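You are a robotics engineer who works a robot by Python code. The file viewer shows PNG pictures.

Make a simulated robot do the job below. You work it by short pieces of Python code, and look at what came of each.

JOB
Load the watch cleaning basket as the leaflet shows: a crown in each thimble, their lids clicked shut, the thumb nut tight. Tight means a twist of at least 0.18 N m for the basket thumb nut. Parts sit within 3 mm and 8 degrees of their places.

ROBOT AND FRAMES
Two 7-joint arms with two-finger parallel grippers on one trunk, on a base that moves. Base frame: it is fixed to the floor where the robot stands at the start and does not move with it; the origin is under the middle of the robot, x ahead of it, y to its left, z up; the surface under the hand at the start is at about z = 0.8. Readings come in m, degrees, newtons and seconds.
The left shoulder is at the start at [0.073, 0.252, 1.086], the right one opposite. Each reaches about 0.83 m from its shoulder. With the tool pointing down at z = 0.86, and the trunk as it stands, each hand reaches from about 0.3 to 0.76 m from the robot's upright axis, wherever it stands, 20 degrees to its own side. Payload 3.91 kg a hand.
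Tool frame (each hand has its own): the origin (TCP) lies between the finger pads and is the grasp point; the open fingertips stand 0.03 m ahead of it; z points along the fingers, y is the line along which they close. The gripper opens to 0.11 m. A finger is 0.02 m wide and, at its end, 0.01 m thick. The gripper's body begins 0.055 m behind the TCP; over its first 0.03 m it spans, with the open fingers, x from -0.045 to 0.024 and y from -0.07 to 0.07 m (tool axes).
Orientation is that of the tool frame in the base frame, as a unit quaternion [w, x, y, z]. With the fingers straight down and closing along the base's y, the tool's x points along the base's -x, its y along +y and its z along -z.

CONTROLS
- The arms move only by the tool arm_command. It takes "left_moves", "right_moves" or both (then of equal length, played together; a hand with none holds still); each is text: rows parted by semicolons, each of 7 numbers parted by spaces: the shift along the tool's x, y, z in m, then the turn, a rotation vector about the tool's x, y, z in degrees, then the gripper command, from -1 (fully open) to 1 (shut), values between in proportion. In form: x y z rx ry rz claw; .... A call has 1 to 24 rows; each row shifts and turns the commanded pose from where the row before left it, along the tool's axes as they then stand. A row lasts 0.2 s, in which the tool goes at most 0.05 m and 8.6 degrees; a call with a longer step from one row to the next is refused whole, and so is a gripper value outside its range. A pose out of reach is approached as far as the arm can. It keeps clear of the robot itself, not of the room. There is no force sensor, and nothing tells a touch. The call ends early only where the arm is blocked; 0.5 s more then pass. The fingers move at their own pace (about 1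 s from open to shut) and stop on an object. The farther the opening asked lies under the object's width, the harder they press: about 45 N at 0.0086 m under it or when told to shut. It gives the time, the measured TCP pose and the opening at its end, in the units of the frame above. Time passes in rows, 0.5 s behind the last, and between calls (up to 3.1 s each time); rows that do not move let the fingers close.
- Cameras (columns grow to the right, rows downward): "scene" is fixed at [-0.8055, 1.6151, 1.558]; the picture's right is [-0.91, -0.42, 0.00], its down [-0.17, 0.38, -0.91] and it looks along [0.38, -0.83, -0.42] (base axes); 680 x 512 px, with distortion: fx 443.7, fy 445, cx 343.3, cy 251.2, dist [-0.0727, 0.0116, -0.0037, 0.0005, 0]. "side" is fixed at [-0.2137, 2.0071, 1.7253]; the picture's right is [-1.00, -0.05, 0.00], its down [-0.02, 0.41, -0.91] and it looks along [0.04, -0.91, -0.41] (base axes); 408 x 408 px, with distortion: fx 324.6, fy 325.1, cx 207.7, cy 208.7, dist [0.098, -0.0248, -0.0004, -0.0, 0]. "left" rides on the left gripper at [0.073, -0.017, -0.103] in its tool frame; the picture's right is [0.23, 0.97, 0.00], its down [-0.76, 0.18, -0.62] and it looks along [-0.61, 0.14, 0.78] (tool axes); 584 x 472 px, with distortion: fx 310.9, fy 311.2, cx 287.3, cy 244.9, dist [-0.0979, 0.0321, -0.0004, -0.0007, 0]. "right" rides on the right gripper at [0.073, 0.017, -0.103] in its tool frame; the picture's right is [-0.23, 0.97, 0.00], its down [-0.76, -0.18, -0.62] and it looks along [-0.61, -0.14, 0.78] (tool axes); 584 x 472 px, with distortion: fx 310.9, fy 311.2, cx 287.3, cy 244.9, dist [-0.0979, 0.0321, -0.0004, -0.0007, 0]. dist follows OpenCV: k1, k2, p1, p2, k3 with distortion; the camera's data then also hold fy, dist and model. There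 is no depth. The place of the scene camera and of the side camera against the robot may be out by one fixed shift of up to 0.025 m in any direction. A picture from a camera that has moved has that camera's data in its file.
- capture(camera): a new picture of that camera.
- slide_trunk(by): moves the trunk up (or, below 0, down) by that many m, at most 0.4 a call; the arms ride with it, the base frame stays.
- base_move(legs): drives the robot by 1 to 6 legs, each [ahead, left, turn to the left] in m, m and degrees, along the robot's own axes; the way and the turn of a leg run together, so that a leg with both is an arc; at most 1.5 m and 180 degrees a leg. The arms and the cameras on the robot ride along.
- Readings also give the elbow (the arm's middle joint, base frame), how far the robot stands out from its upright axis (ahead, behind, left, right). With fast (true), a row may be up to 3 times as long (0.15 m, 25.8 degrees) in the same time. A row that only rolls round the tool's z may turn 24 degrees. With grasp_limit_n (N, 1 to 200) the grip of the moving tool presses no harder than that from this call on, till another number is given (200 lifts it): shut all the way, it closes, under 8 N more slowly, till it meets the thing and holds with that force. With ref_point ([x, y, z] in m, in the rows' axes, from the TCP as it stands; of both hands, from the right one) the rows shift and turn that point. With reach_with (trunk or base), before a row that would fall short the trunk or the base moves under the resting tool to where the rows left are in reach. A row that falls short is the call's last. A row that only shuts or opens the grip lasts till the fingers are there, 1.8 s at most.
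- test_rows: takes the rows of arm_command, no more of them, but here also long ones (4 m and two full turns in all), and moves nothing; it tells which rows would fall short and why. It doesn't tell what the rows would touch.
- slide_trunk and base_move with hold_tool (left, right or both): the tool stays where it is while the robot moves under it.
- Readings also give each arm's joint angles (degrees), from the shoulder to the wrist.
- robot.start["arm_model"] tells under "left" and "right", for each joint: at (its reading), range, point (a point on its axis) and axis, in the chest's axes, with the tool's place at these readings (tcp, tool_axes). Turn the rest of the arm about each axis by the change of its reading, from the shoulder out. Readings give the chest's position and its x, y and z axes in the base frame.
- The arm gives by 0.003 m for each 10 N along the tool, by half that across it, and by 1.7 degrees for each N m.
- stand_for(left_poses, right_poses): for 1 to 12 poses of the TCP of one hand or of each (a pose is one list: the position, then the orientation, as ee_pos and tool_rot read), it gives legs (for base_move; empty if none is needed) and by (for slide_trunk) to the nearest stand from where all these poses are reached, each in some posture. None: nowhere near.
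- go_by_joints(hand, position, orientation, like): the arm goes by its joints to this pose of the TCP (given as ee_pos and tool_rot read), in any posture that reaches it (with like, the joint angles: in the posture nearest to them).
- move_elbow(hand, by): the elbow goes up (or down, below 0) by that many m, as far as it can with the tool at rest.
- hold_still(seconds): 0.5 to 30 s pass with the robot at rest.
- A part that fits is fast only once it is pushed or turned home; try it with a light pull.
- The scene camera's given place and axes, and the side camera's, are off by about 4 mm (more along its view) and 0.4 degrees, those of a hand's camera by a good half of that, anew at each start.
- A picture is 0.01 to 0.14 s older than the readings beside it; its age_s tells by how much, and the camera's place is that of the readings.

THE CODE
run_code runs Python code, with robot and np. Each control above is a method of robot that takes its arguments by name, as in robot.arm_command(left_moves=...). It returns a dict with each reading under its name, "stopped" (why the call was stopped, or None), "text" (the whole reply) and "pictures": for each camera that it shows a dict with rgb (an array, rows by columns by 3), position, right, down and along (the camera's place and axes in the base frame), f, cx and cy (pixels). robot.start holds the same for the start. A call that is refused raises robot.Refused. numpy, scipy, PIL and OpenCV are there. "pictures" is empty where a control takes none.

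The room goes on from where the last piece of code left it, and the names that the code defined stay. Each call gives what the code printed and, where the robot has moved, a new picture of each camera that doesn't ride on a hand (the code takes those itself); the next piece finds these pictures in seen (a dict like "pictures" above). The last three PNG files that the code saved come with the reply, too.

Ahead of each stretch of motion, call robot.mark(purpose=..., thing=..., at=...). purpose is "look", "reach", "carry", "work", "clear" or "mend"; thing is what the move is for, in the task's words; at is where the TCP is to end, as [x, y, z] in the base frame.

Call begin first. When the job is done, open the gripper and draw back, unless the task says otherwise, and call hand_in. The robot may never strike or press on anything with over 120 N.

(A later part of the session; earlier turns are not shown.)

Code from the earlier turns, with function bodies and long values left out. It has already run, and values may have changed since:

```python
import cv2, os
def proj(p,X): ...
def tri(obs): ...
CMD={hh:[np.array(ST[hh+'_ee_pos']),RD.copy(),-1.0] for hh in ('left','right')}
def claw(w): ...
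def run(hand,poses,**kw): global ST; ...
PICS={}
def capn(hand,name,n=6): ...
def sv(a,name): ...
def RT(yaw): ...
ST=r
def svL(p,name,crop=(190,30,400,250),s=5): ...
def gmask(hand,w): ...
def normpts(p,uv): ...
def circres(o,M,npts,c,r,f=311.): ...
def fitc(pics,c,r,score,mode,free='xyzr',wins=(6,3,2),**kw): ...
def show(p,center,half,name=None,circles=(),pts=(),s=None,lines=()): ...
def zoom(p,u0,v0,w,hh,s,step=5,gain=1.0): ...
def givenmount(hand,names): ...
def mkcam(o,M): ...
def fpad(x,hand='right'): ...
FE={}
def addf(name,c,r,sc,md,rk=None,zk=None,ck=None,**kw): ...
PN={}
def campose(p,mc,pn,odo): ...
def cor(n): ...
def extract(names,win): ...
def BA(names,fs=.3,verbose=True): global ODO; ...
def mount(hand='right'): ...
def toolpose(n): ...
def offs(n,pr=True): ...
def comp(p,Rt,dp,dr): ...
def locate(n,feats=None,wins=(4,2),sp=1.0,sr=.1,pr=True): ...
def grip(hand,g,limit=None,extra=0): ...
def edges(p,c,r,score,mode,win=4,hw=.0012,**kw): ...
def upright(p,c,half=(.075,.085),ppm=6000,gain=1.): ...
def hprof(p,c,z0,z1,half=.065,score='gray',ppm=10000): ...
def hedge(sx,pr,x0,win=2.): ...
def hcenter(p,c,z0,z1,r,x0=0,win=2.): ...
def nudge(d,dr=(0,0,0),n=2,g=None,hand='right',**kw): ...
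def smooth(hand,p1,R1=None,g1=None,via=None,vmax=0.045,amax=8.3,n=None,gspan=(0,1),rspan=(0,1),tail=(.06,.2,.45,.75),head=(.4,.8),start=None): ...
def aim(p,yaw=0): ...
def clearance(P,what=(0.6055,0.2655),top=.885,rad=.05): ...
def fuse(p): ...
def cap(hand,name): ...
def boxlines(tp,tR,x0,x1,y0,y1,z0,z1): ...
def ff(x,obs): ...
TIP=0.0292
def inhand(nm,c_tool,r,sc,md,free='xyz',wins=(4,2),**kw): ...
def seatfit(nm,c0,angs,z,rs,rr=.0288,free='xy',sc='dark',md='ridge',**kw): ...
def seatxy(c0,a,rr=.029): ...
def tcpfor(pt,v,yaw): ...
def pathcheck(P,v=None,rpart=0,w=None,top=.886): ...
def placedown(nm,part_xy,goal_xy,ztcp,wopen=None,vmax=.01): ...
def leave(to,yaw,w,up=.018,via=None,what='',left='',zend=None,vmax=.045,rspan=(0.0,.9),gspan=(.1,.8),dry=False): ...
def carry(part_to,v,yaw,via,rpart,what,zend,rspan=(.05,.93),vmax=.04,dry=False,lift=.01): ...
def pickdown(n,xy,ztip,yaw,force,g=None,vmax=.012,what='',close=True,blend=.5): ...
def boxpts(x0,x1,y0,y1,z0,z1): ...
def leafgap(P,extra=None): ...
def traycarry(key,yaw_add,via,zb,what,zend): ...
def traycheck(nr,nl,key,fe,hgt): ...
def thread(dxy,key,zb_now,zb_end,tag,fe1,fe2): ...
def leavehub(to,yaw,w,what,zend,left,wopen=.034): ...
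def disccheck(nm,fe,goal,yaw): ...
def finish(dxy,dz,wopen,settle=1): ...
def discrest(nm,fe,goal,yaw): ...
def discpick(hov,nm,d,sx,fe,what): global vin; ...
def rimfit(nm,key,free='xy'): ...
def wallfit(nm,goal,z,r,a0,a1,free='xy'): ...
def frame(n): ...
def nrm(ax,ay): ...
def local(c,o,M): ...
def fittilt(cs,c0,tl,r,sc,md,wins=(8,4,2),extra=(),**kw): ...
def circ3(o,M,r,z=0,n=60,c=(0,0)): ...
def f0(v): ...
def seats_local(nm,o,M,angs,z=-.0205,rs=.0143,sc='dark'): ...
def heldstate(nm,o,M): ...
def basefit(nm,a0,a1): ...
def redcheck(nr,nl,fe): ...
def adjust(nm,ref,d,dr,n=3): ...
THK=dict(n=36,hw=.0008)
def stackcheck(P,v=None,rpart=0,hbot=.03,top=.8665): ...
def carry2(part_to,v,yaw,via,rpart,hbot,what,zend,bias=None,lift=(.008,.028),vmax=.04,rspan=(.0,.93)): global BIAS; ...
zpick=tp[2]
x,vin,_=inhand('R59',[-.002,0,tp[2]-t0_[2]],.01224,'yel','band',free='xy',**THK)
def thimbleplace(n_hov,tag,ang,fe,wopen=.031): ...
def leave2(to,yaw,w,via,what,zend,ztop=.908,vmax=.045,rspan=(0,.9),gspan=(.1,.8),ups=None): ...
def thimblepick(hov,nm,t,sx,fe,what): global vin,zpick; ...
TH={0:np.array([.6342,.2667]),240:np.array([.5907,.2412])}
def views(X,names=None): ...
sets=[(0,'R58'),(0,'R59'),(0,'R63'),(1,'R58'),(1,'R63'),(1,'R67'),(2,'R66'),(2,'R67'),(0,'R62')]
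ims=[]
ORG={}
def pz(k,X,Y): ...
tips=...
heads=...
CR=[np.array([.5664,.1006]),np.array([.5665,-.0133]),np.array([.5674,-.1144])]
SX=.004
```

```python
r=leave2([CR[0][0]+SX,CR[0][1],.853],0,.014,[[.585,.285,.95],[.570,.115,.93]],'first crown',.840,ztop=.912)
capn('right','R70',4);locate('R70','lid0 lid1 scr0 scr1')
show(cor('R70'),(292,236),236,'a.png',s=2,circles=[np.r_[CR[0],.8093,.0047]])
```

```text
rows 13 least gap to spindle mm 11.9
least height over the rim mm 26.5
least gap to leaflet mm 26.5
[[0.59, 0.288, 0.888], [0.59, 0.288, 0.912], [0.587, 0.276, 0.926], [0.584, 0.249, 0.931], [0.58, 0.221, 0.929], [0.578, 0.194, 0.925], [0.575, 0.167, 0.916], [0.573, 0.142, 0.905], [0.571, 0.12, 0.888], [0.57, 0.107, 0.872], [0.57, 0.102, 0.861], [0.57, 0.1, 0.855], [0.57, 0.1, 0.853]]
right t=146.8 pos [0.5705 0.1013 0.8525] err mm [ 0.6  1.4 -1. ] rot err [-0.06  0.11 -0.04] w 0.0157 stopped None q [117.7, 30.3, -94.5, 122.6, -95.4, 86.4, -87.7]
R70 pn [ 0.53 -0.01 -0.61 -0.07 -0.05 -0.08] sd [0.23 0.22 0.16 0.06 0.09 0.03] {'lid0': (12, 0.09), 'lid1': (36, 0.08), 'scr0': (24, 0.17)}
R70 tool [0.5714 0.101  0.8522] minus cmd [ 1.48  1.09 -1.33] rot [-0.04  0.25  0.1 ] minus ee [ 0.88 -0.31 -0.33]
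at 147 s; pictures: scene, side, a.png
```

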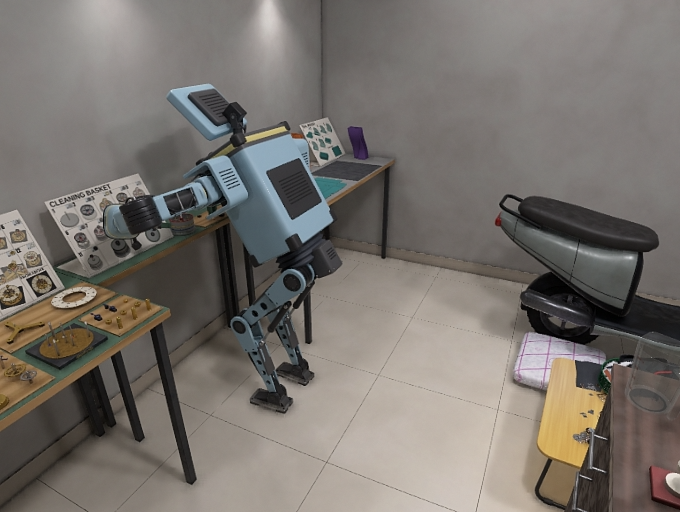

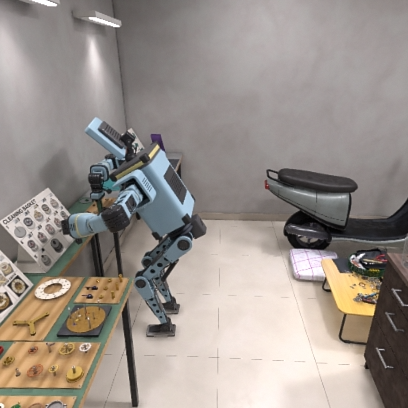

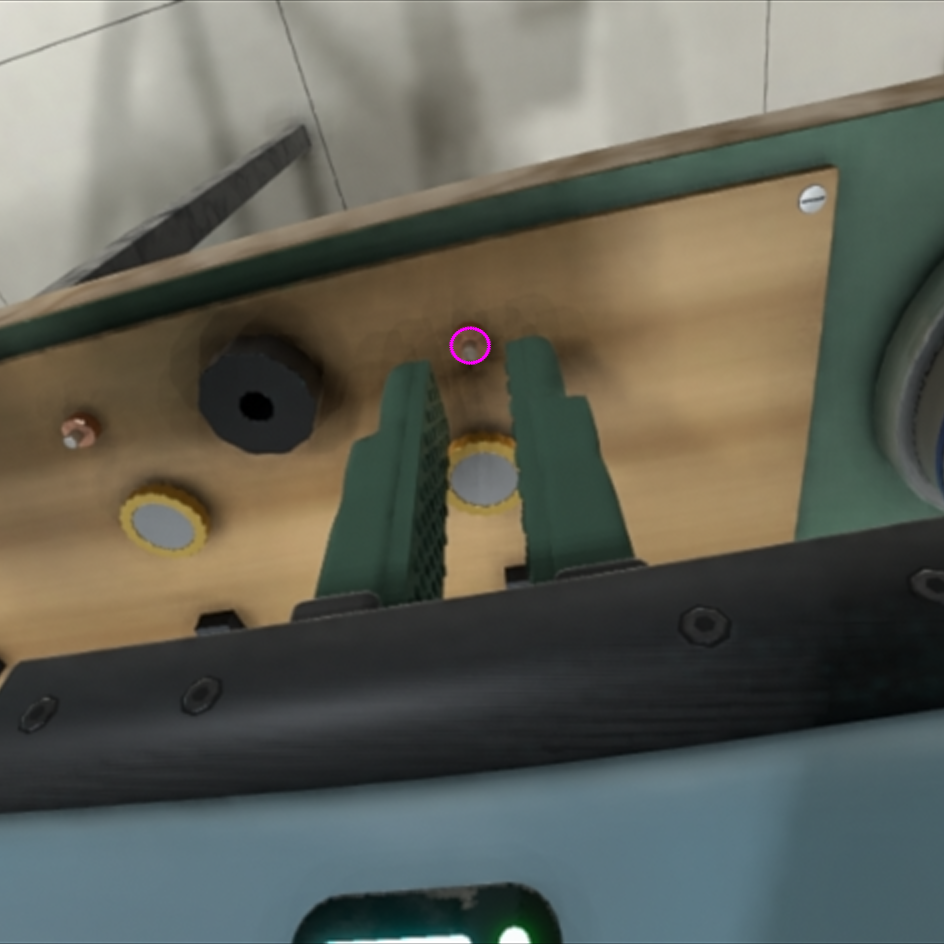

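```python
p=cor('R70');tp,tR=toolpose('R70');w_=ST['right_width']
ln=[]
for s in(-1,1):
    B=np.array([[.01,s*w_/2,.0],[.01,s*w_/2,.03],[.01,s*(w_/2+.01),.03],[.01,s*(w_/2+.01),0]]);ln.append(tp+B@tR.T)
    B=np.array([[.01,s*w_/2,.03],[-.01,s*w_/2,.03],[-.01,s*w_/2,.0]]);ln.append(tp+B@tR.T)
a=show(p,(292,190),56,None,s=9,lines=ln);sv(a*1.35,'a.png')
capn('left','L70',3);sv(np.rot90(zoom(PICS['L70'],150,0,300,250,4),2),'b.png')
```

```text
at 147 s; pictures: a.png, b.png
```

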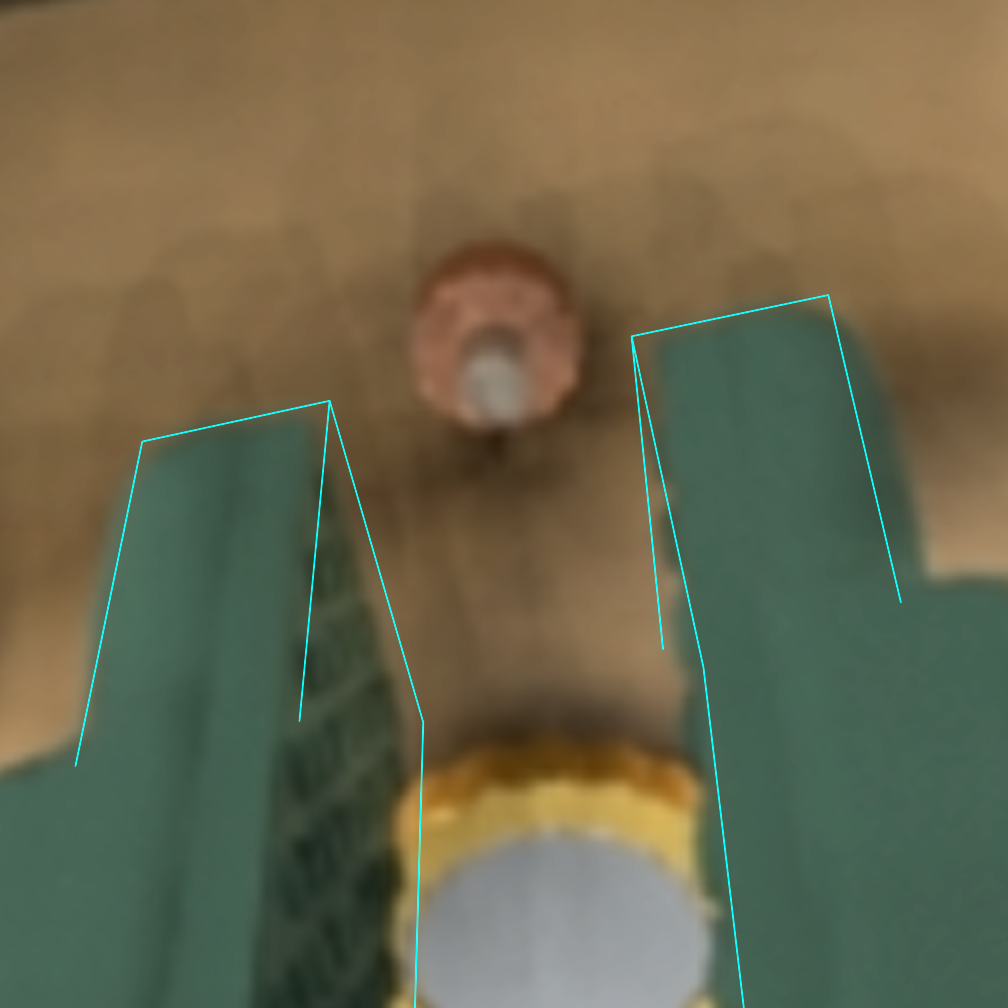

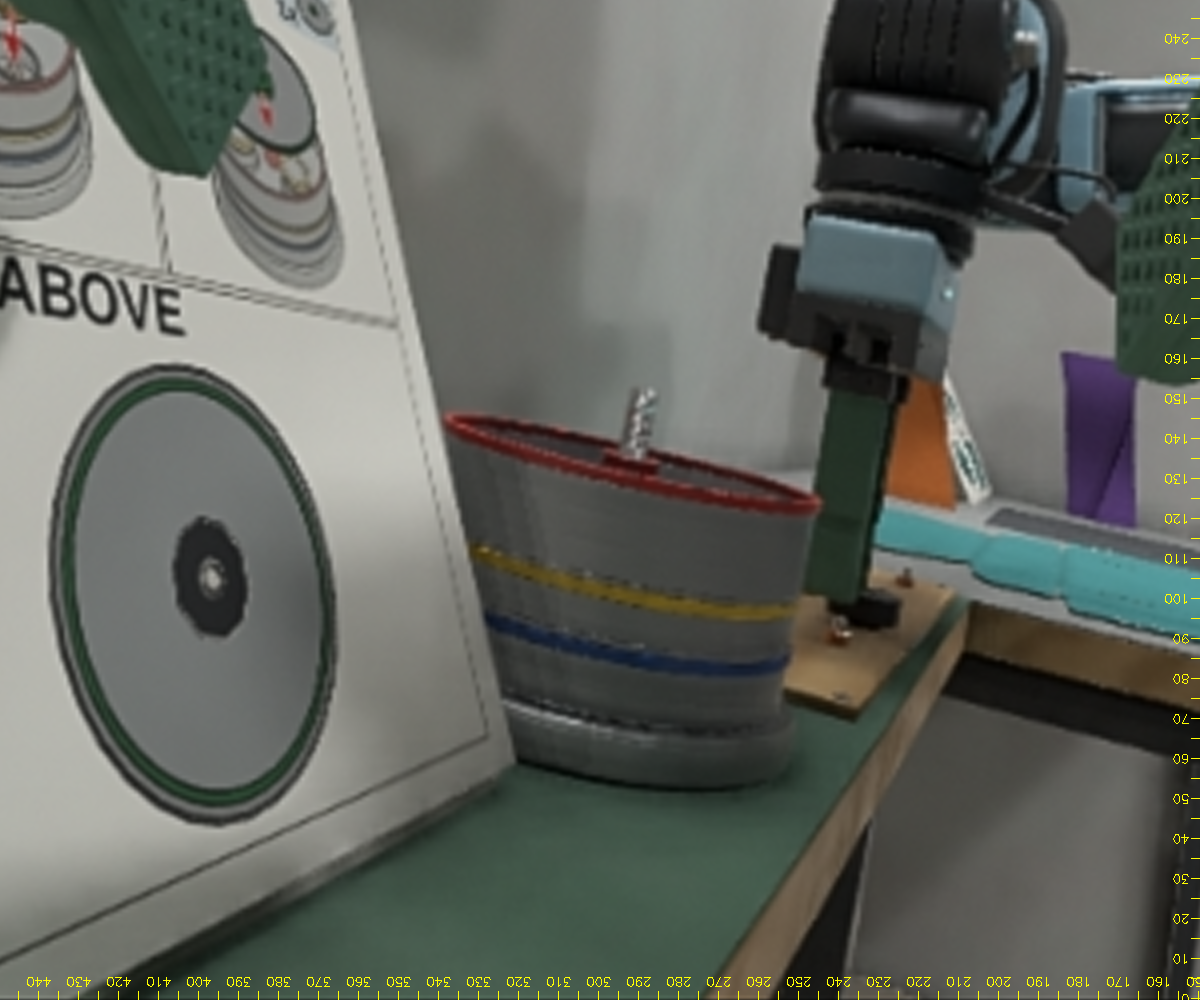

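```python
ZCR=.8402
def crowndown(hov,nm,i,fe,what):
    r=pickdown(hov,[CR[i][0]+SX,CR[i][1]],ZCR-TIP,0,10,what=what,close=False,blend=.15,vmax=.008)
    capn('right',nm,4);locate(nm,fe);tp,tR=toolpose(nm)
    v=tR.T@(np.r_[CR[i],.8093]-tp);print('head top in tool mm',(v*1000).round(2));return v
v=crowndown('R70','R71',0,'lid0 lid1 scr0','first crown')
p=cor('R71');a=show(p,(292,190),56,None,s=9,circles=[np.r_[CR[0],.8093,.0047]]);sv(a*1.35,'a.png')
capn('left','L71',4);sv(np.rot90(zoom(PICS['L71'],215,75,50,50,18),2),'b.png')
```

```text
right t=147.9 pos [0.5702 0.1009 0.8416] err mm [1.1 1.3 0.2] rot err [ 0.    0.24 -0.03] w 0.0137 stopped None q [116.7, 30.3, -96.2, 122.6, -97.5, 84.9, -87.1]
R71 pn [-0.01  0.09 -0.2  -0.06 -0.01 -0.02] sd [0.21 0.2  0.16 0.05 0.09 0.03] {'lid0': (9, 0.09), 'lid1': (36, 0.05), 'scr0': (24, 0.15)}
R71 tool [0.5698 0.1005 0.8409] minus cmd [ 0.78  0.95 -0.52] rot [-0.04  0.06 -0.12] minus ee [-0.35 -0.38 -0.71]
head top in tool mm [ 3.49  0.1  31.58]
at 148 s; pictures: scene, side, a.png, b.png
```

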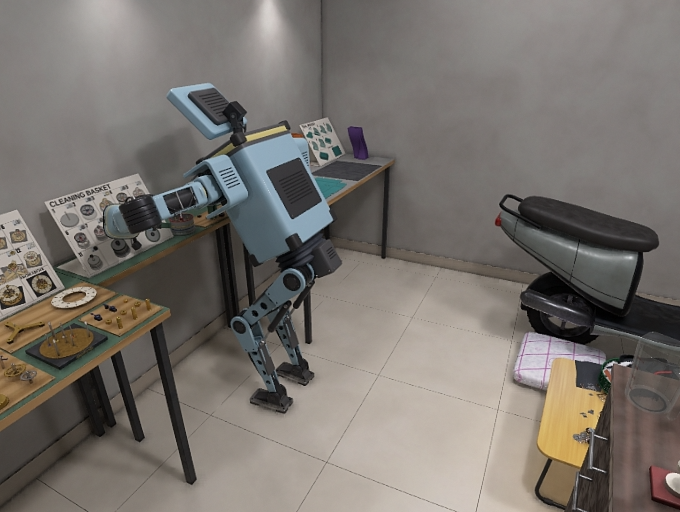

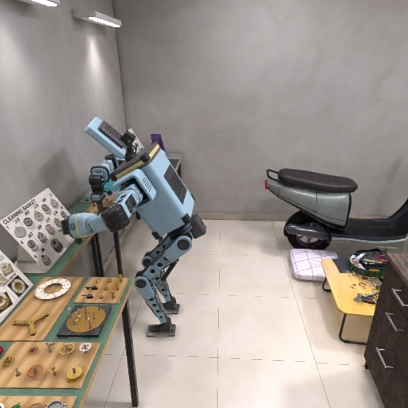

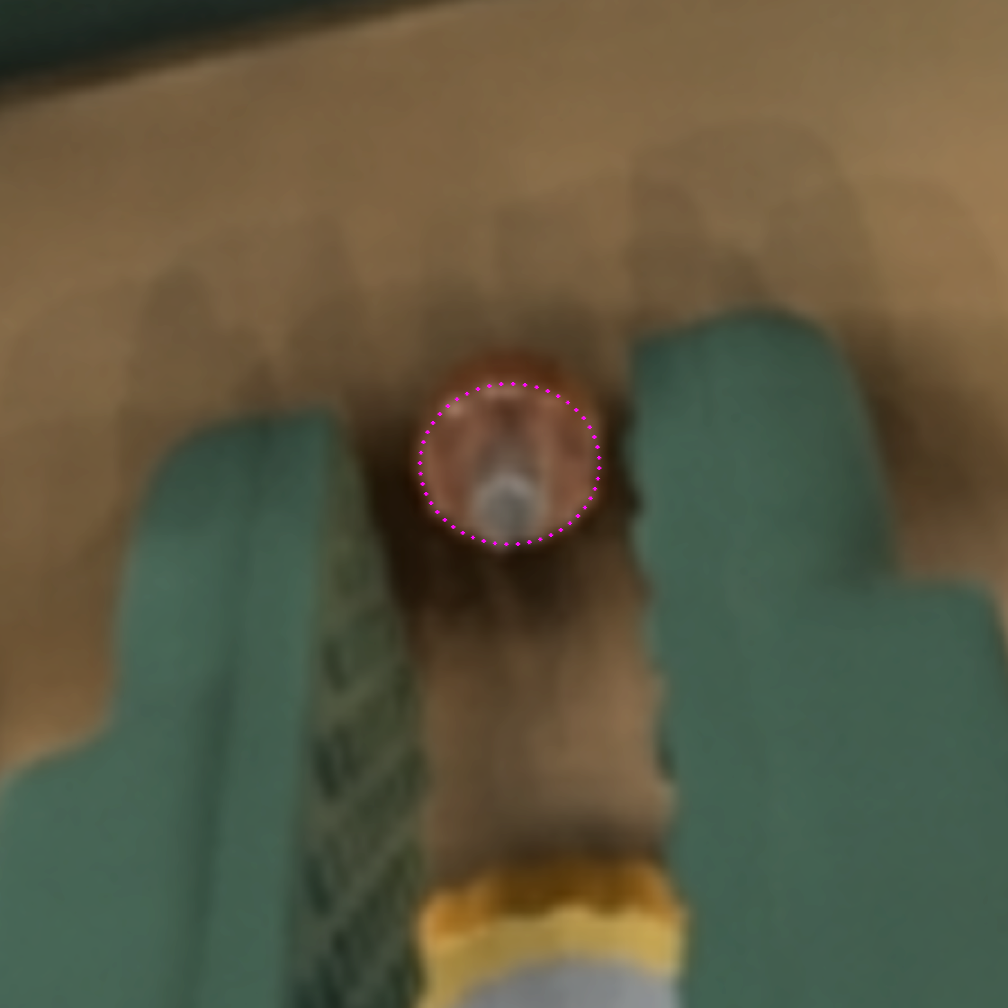

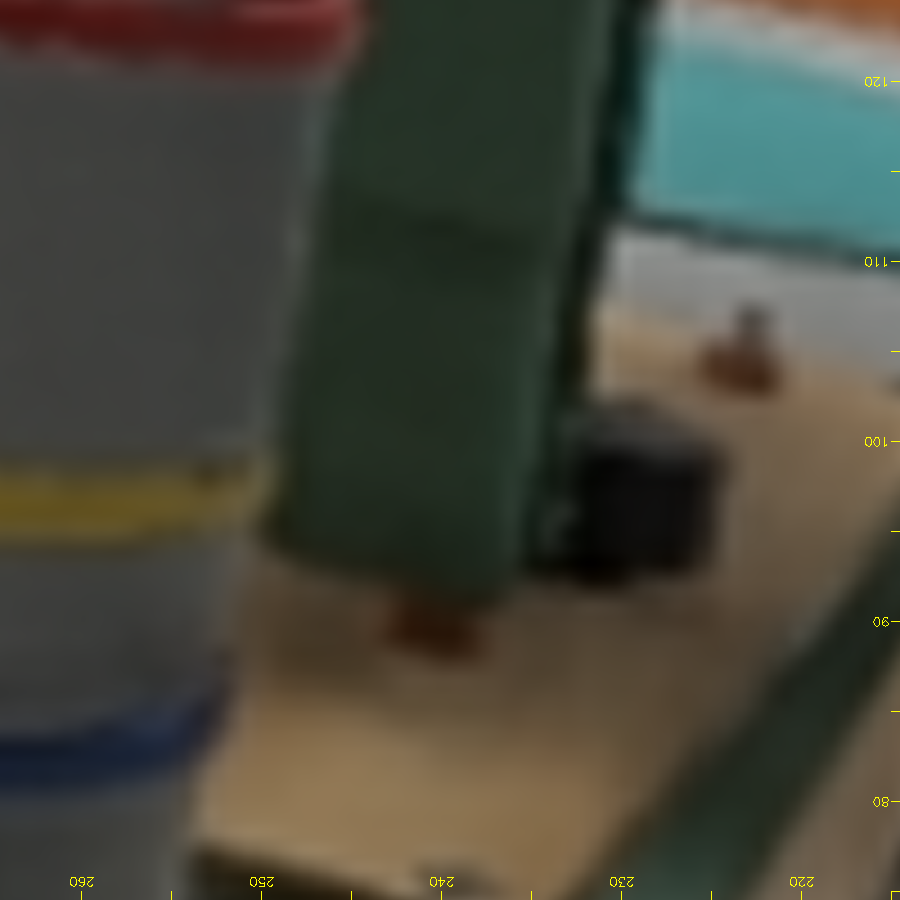

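```python
def crownclose(v,nm,fe,i,ztarget=30.65):
    global vin,zpick
    p,Rm,g=CMD['right'];d=np.r_[0,np.round(v[1]*1000,1)/1000 if abs(v[1])>.0004 else 0,-(v[2]-ztarget/1000)]
    if abs(d[2])<.0003: d[2]=0
    P=[(p+d,Rm,g),(p+d,Rm,g)] if np.abs(d).max()>0 else []
    r=run('right',P+[(p+d,Rm,claw(.001))],grasp_limit_n=10)
    capn('right',nm,4);locate(nm,fe);tp,tR=toolpose(nm);zpick=tp[2]
    vin=tR.T@(np.r_[CR[i],.8093]-tp);print('head top in tool mm',(vin*1000).round(2));vin[1]=0
    a=show(cor(nm),(292,190),56,None,s=9,circles=[np.r_[CR[i],.8093,.0047]]);sv(a*1.5,'a.png')
crownclose(v,'R72','lid0 lid1 scr0',0)
capn('left','L72',4);sv(np.rot90(zoom(PICS['L72'],215,75,50,50,18,gain=1.4),2),'b.png')
```

```text
right t=149.0 pos [0.5704 0.1014 0.8404] err mm [ 1.3  1.8 -0.1] rot err [ 0.    0.24 -0.03] w 0.0025 stopped None q [116.5, 30.3, -96.3, 122.6, -97.6, 84.9, -87.1]
R72 pn [-0.56 -0.29 -0.43 -0.06  0.   -0.05] sd [0.22 0.32 0.17 0.08 0.09 0.04] {'lid1': (36, 0.08), 'scr0': (24, 0.2)}
R72 tool [0.5697 0.1005 0.8398] minus cmd [ 0.6   0.98 -0.65] rot [-0.03  0.02 -0.12] minus ee [-0.73 -0.85 -0.58]
head top in tool mm [ 3.32  0.06 30.52]
at 149 s; pictures: scene, side, a.png, b.png
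```

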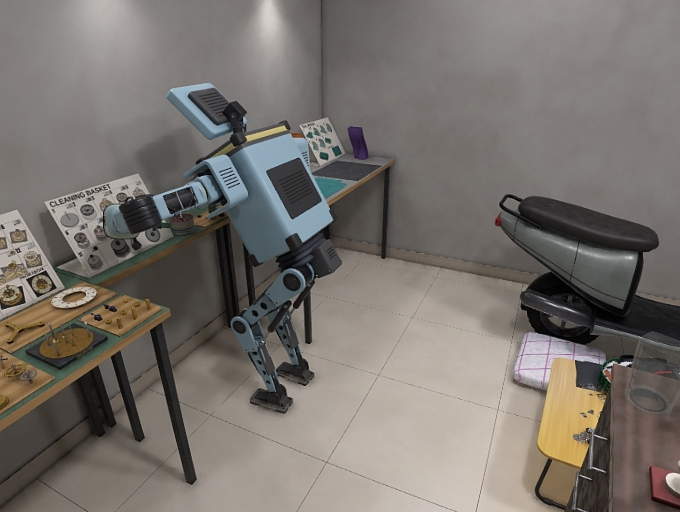

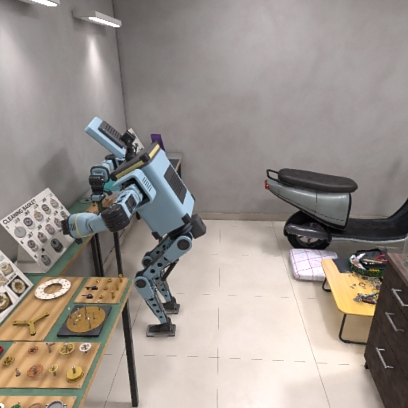

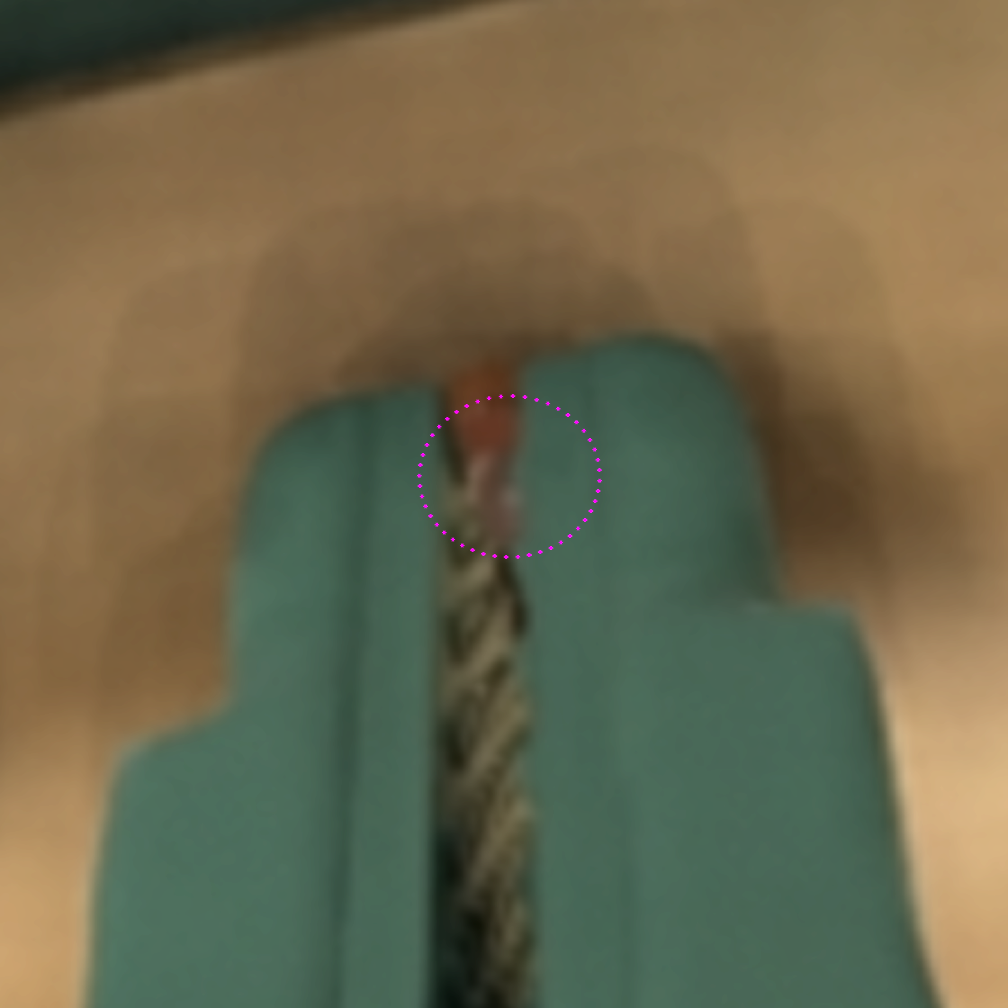

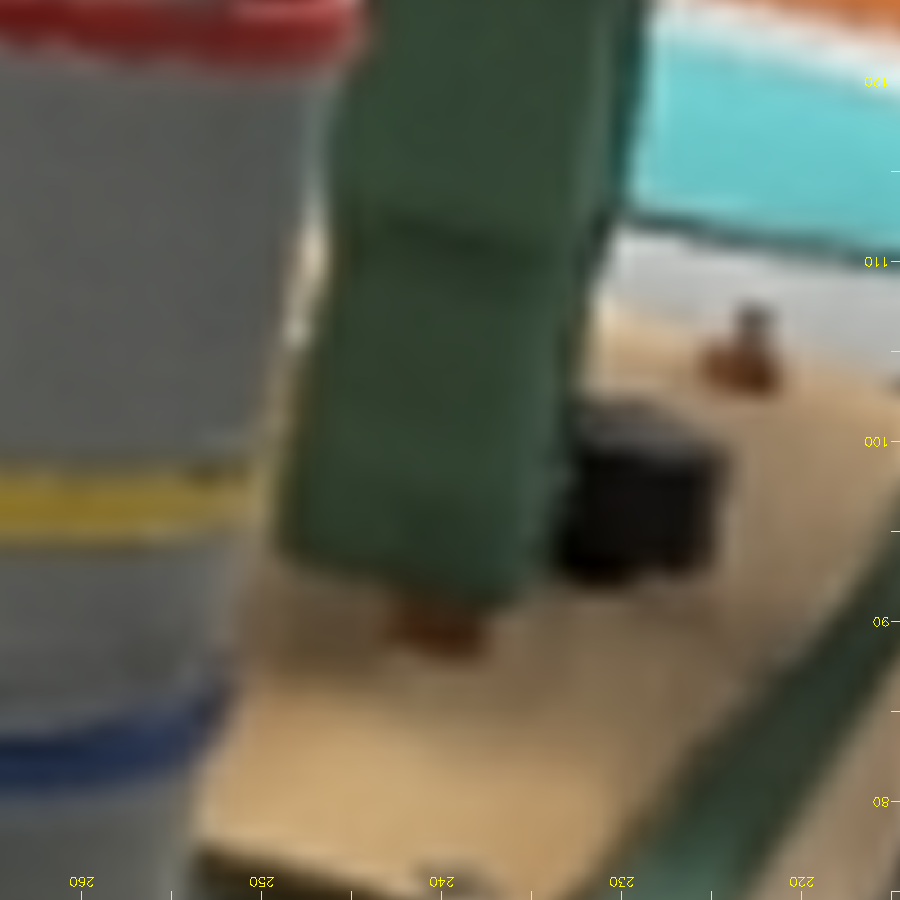

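```python
r_=robot.capture(camera='right');print({k:v for k,v in r_.items() if k not in('pictures',)})
capn('right','R72b',4);PN['R72b']=PN['R72'].copy()
a=show(cor('R72b'),(292,190),56,None,s=9);sv(a*1.5,'a.png')
```

```text
{'stopped': None, 'text': 'taken', 'taken': ''}
at 149 s; pictures: a.png
```

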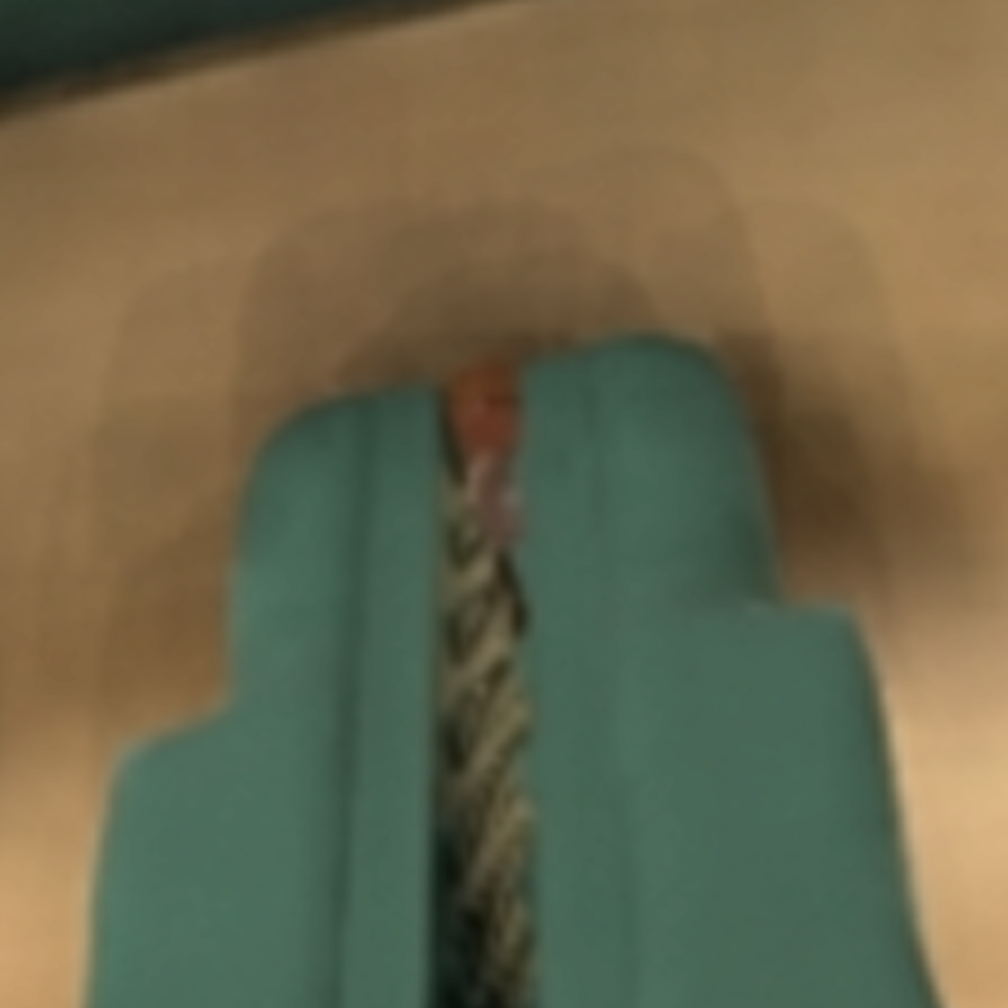

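```python
p0=CMD['right'][0].copy()
r=carry2(np.r_[TH[0],.8755],vin,0,[p0+[0,.005,.085],[.642,.20,.93],[.640,.268,.925]],.005,.036,'first crown',.887,vmax=.035,bias=(.0008,.0009,-.0012))
capn('right','R73',4);locate('R73','redS scr0 scr1')
capn('left','L73',4)
for a_ in(0,120,240): addf(f'th{a_}',np.r_[TH[a_],.8563],.01224,'yel','band',**THK)
show(cor('R73'),(292,190),120,'a.png',s=4,circles=[FE[f'th{a_}']['x'] for a_ in(0,120,240)])
sv(np.rot90(zoom(PICS['L73'],260,110,90,70,12,gain=1.3),2),'b.png');print(THK,FE['thim2'])
```

```text
rows 11 least gap to spindle mm 17.0
least height over the rim mm 15.0
least gap to leaflet mm 17.3
[[0.569, 0.1, 0.848], [0.569, 0.1, 0.868], [0.574, 0.108, 0.89], [0.588, 0.132, 0.908], [0.604, 0.16, 0.918], [0.618, 0.191, 0.922], [0.63, 0.223, 0.923], [0.636, 0.247, 0.92], [0.638, 0.262, 0.914], [0.637, 0.266, 0.909], [0.637, 0.266, 0.907]]
right t=151.5 pos [0.6376 0.2684 0.9074] err mm [0.9 2.6 0.2] rot err [ 0.05  0.11 -0.15] w 0.0027 stopped None q [122.4, 0.5, -90.3, 86.5, -88.3, 89.7, -94.0]
R73 pn [ 0.91 -0.3  -0.49 -0.15  0.1  -0.03] sd [0.16 0.14 0.11 0.04 0.04 0.03] {'redS': (49, 0.17), 'scr0': (24, 0.06), 'scr1': (24, 0.09)}
R73 tool [0.6384 0.2678 0.9063] minus cmd [ 1.71  2.04 -0.89] rot [-0.01  0.02 -0.25] minus ee [ 0.83 -0.56 -1.07]
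{'n': 36, 'hw': 0.0008} {'x': array([ 0.5873, -0.057 ,  0.819 ,  0.0122]), 'sc': 'yel', 'md': 'band', 'rk': 'thim', 'zk': 'thim', 'ck': 'thim2', 'kw': {'n': 36, 'hw': 0.0008}}
at 152 s; pictures: scene, side, a.png, b.png
```

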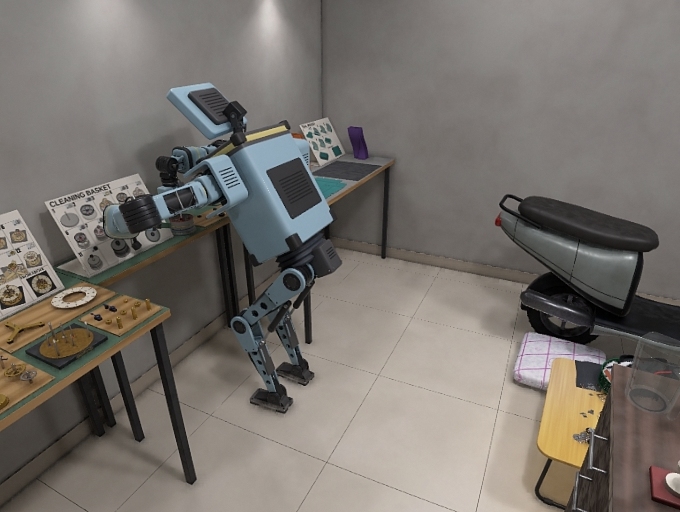

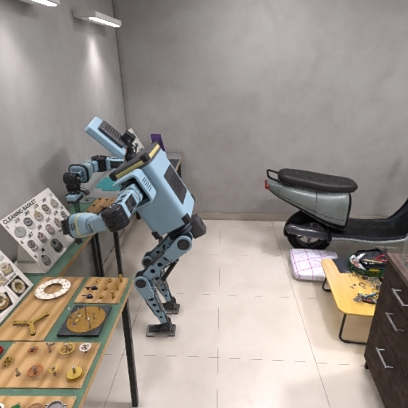

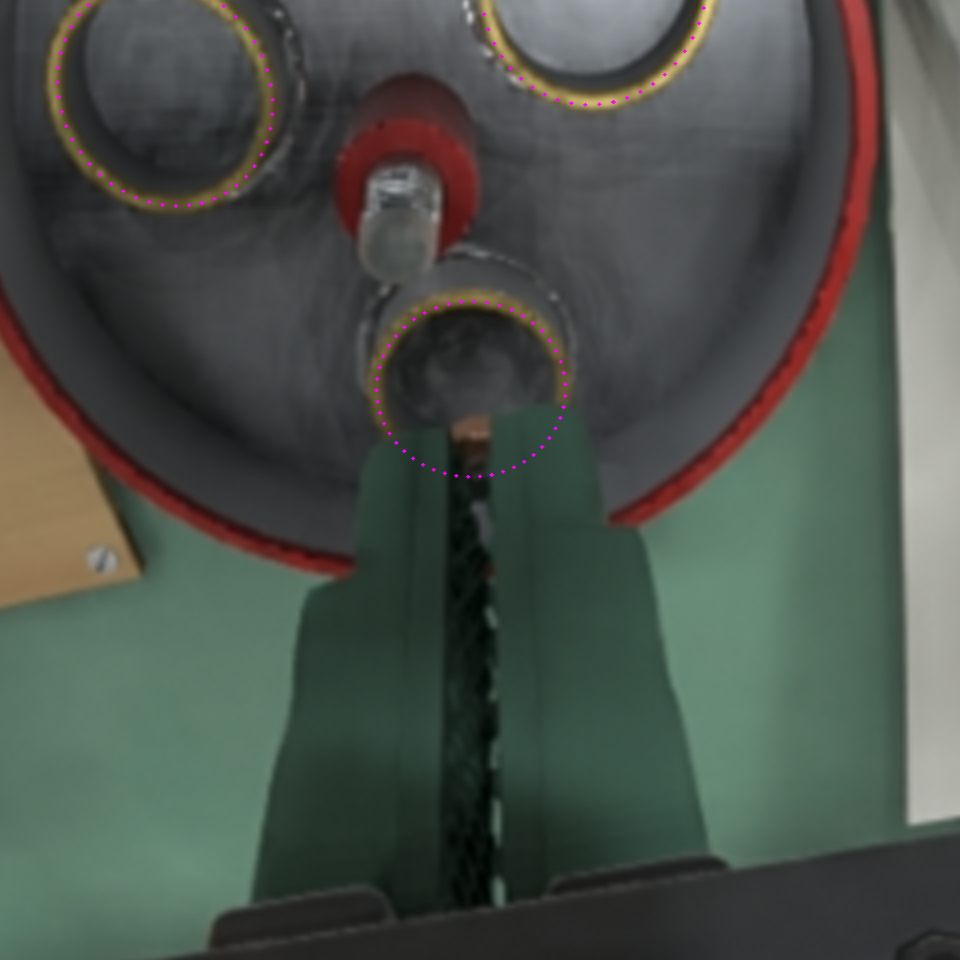

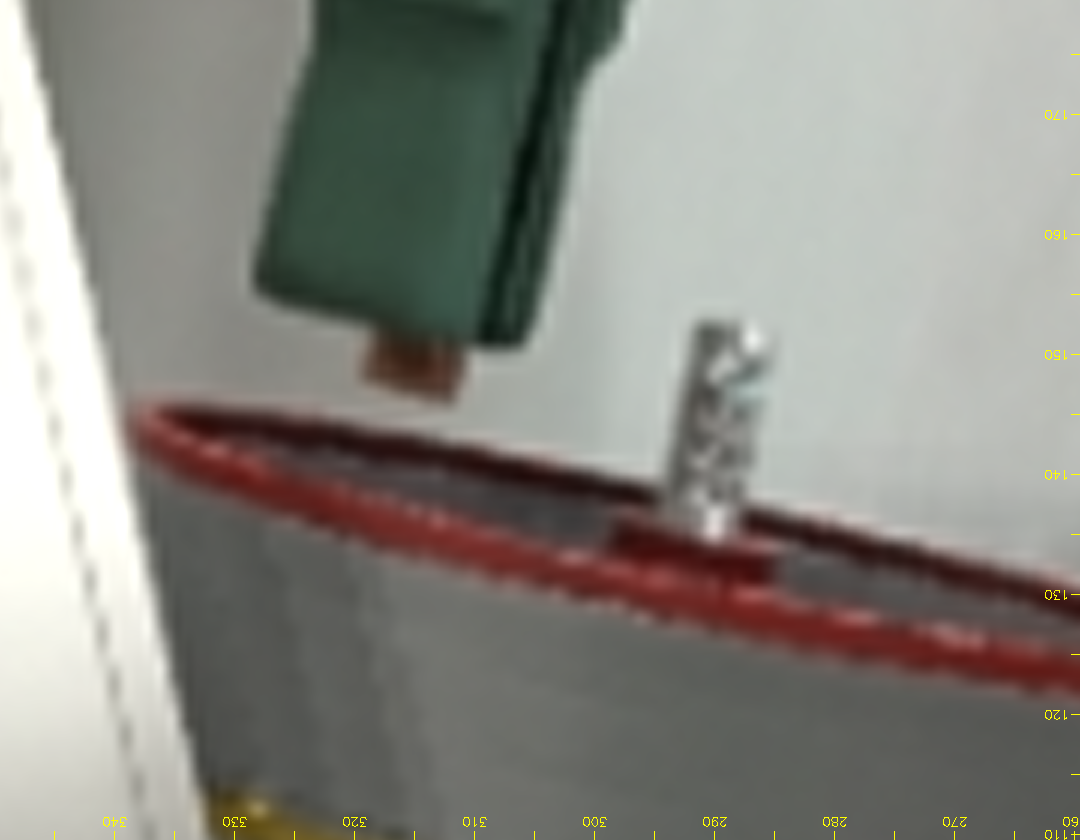

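```python
for a_ in(0,120,240):
    o=fitc([cor('R73')],FE[f'th{a_}']['x'][:3],.01224,'yel','band',free='xyz',wins=(3,2),n=72,hw=.0008);o2=fitc([cor('R73')],FE[f'th{a_}']['x'][:3],.01224,'yel','band',free='xy',wins=(3,2),n=72,hw=.0008)
    print(a_,o[0],len(o[1][0]),round(o[2],2),o2[0])
o=fitc([cor(n) for n in('R73','R61c')],FE['th0']['x'][:3],.01224,'yel','band',free='xyzr',wins=(3,2),n=72,hw=.0008);print(o[0],o[2])
o=fitc([cor(n) for n in('R73','R65c','R69c','R68')],FE['th240']['x'][:3],.01224,'yel','band',free='xyzr',wins=(3,2),n=72,hw=.0008);print(o[0],o[2],[len(e) for e in o[1]])
o=fitc([cor(n) for n in('R73','R69c')],FE['th120']['x'][:3],.01224,'yel','band',free='xyzr',wins=(3,2),n=72,hw=.0008);print(o[0],o[2],[len(e) for e in o[1]])
tp,tR=toolpose('R73');print('crown',tp+tR@vin)
```

```text
0 [0.6341 0.2666 0.8556 0.0122] 43 0.05 [0.6339 0.2666 0.8563 0.0122]
120 [0.5907 0.2911 0.856  0.0122] 72 0.05 [0.5906 0.2911 0.8563 0.0122]
240 [0.5906 0.2407 0.8558 0.0122] 72 0.07 [0.5905 0.2408 0.8563 0.0122]
[0.6337 0.2667 0.8565 0.0121] 0.14053709318625934
[0.5905 0.2409 0.8566 0.0122] 0.11310418048225551 [72, 58, 16, 28]
[0.5906 0.2911 0.8565 0.0122] 0.12100372117632804 [72, 58]
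crown [0.6351 0.2678 0.8758]
at 152 s; pictures: none, as the robot has not moved
```

```python
TH={0:np.array([.6339,.2666]),120:np.array([.5906,.2911]),240:np.array([.5905,.2408])};ZT=.8565
for a_ in TH: FE[f'th{a_}']['x'][:3]=np.r_[TH[a_],ZT]
def crownlower(hov,nm,ang,fe,ztcp=.8874):
    tp,tR=toolpose(hov);xm=tp+tR@vin
    r=placedown(hov,xm[:2]*.85+TH[ang]*.15,TH[ang],ztcp)
    capn('right',nm,4);locate(nm,fe);tp,tR=toolpose(nm);xm=tp+tR@vin
    d=(TH[ang]-xm[:2])*1000;print('to go',d.round(2),'tcp z',tp[2].round(4),'tips over rim mm',round((tp[2]-.03-ZT)*1000,2),'tilt',np.degrees(tR[:2,2]).round(2))
    a=show(cor(nm),(292,190),90,None,s=5,circles=[FE[f'th{ang}']['x']]);sv(a*1.3,'a.png');return d,tp[2]
d_,z_=crownlower('R73','R74',0,'redS th120 th240 scr0 scr1')
```

```text
right t=152.5 pos [0.6363 0.2654 0.8876] err mm [ 0.6  0.6 -0.7] rot err [ 0.05  0.11 -0.15] w 0.0027 stopped None q [120.7, 0.8, -91.7, 87.1, -89.9, 88.3, -93.6]
R74 pn [ 0.34  0.47  0.02 -0.09  0.02 -0.06] sd [0.08 0.09 0.07 0.03 0.03 0.02] {'redS': (48, 0.23), 'th120': (36, 0.08), 'th240': (36, 0.11), 'scr0': (24, 0.13), 'scr1': (24, 0.12)}
R74 tool [0.6371 0.2658 0.8874] minus cmd [ 1.35  1.04 -0.85] rot [-0.01  0.04 -0.26] minus ee [ 0.76  0.41 -0.16]
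to go [0.18 0.82] tcp z 0.8874 tips over rim mm 0.94 tilt [-0.04 -0.06]
at 152 s; pictures: scene, side, a.png
```

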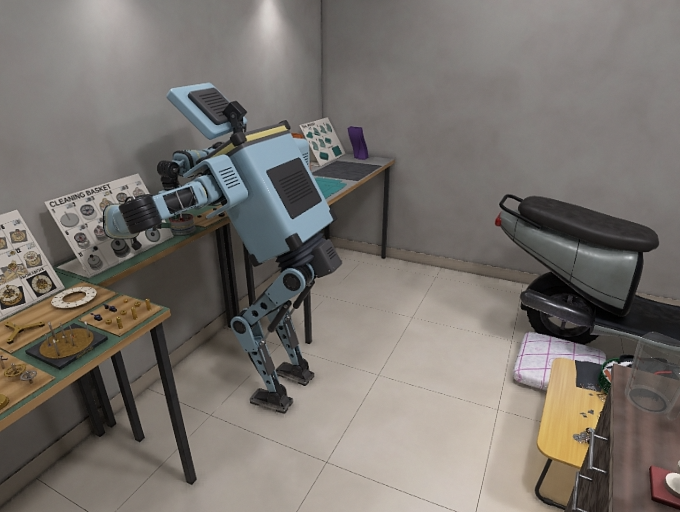

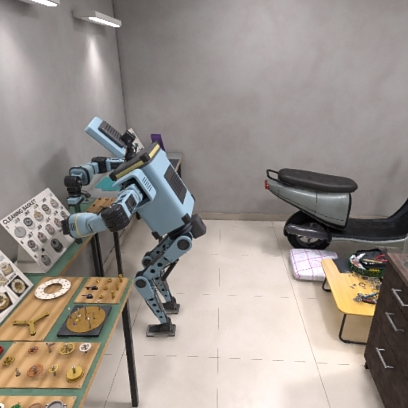

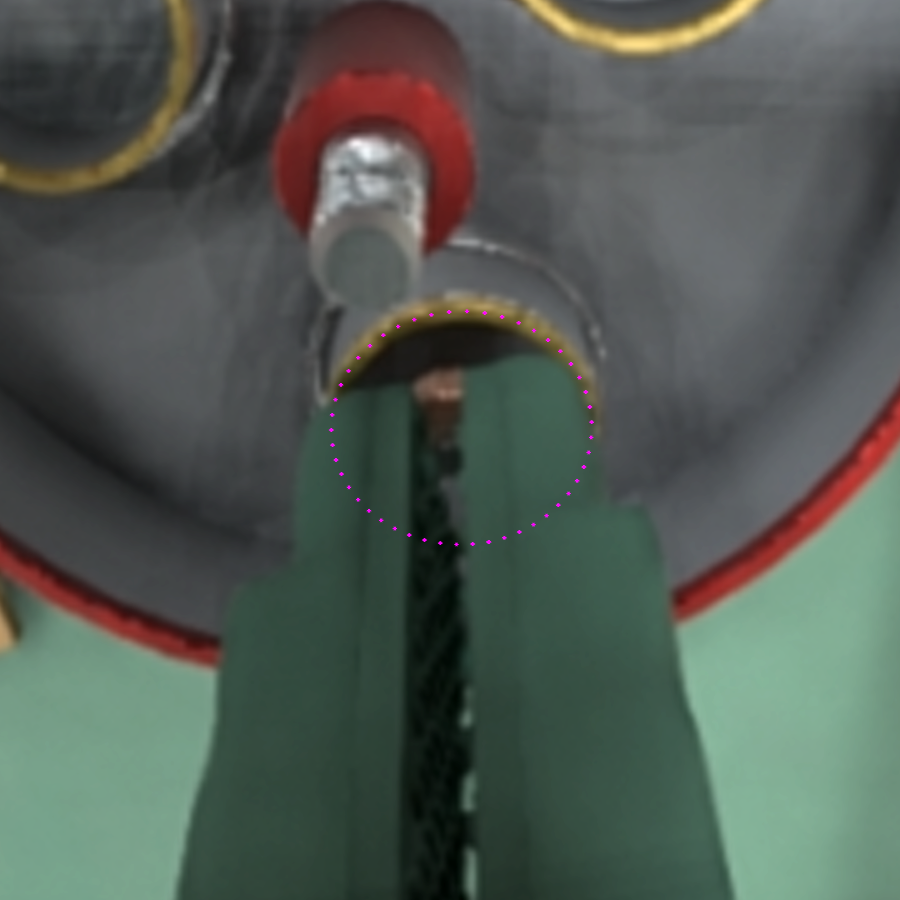

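```python
def crownrelease(d,z,nm,ang,fe,wopen=.010):
    dz=min(0,(ZT+.0303-z)*1000)
    if np.hypot(*d)<.45 and dz>-.5: r=grip('right',claw(wopen))
    else: r=finish(d,dz,wopen)
    capn('right',nm,5);locate(nm,fe)
    a=show(cor(nm),(292,170),50,None,s=9,circles=[FE[f'th{ang}']['x'],np.r_[TH[ang],.848,.0047]]);sv(a*1.8,'a.png')
crownrelease(d_,z_,'R75',0,'redS th120 th240 scr0 scr1')
```

```text
right t=153.5 pos [0.6374 0.2661 0.8875] err mm [ 1.5  0.5 -0.1] rot err [ 0.05  0.11 -0.15] w 0.0098 stopped None q [120.7, 0.7, -91.7, 87.0, -89.9, 88.3, -93.6]
R75 pn [-0.38  0.82  0.1  -0.09  0.12 -0.11] sd [0.08 0.09 0.07 0.03 0.03 0.02] {'redS': (45, 0.27), 'th120': (36, 0.08), 'th240': (36, 0.12), 'scr0': (24, 0.09), 'scr1': (24, 0.11)}
R75 tool [0.6367 0.2667 0.8872] minus cmd [ 0.82  1.07 -0.45] rot [ 0.04  0.01 -0.26] minus ee [-0.69  0.55 -0.3 ]
at 154 s; pictures: scene, side, a.png
```

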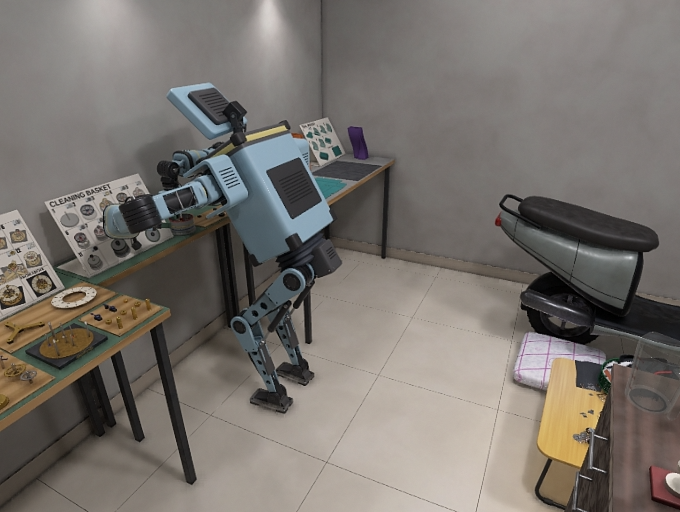

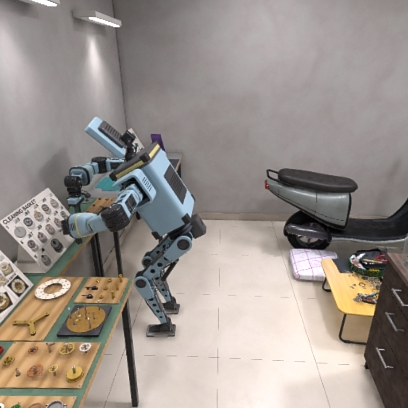

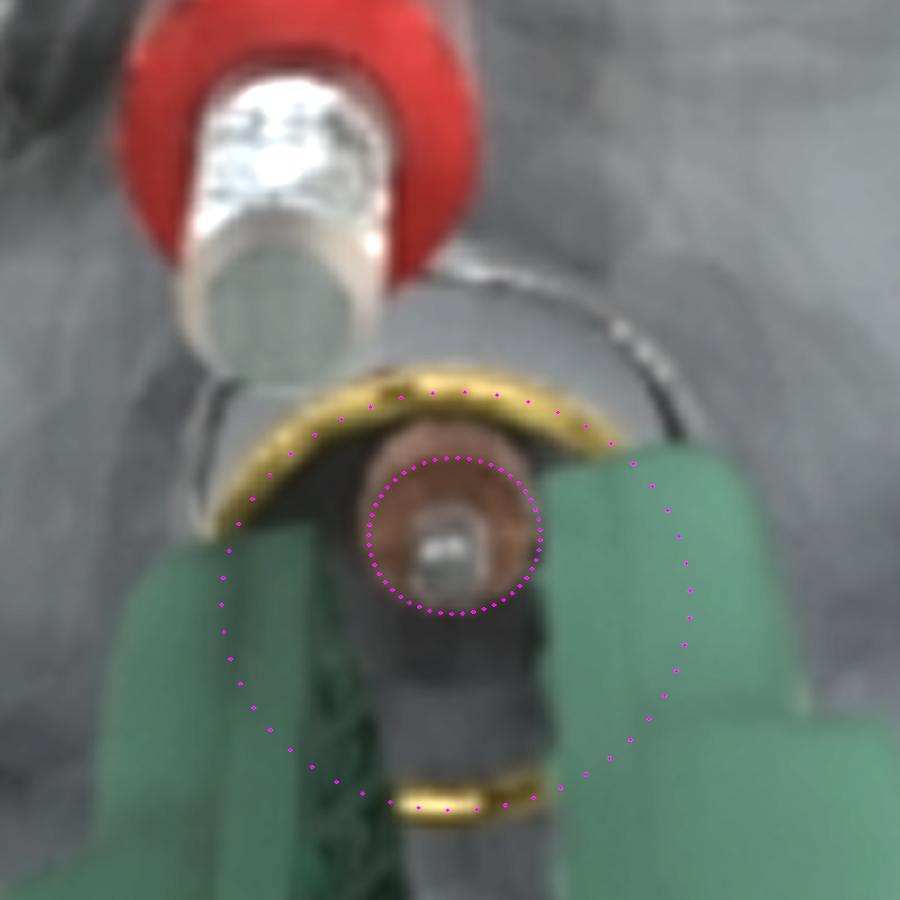

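```python
r=leave2([CR[1][0]+SX,CR[1][1],.853],0,.014,[[.64,.22,.925],[.571,.01,.915]],'second crown',.840,ztop=.908,ups=(.006,.021))
capn('right','R76',4);locate('R76','lid0 lid1 lid2 scr2')
show(cor('R76'),(292,236),236,'a.png',s=2,circles=[np.r_[CR[1],.8093,.0047]])
```

```text
rows 12 least gap to spindle mm 14.9
least height over the rim mm 15.4
least gap to leaflet mm 10.0
[[0.636, 0.266, 0.894], [0.636, 0.266, 0.909], [0.633, 0.236, 0.914], [0.625, 0.195, 0.916], [0.615, 0.154, 0.914], [0.603, 0.113, 0.91], [0.592, 0.072, 0.902], [0.581, 0.033, 0.89], [0.574, 0.005, 0.876], [0.571, -0.009, 0.863], [0.57, -0.013, 0.856], [0.57, -0.014, 0.853]]
right t=157.0 pos [ 0.5711 -0.0133  0.8532] err mm [ 1.1  0.7 -0.3] rot err [ 0.05  0.11 -0.15] w 0.0182 stopped None q [116.4, 51.9, -94.6, 130.3, -97.0, 85.7, -101.3]
R76 pn [-0.86  0.13 -0.35  0.02 -0.08 -0.02] sd [0.19 0.29 0.13 0.06 0.07 0.04] {'lid0': (36, 0.09), 'lid2': (36, 0.09), 'scr2': (24, 0.1)}
R76 tool [ 0.5704 -0.0131  0.8527] minus cmd [ 0.44  0.89 -0.85] rot [ 0.1  0.  -0.2] minus ee [-0.66  0.19 -0.55]
at 157 s; pictures: scene, side, a.png
```

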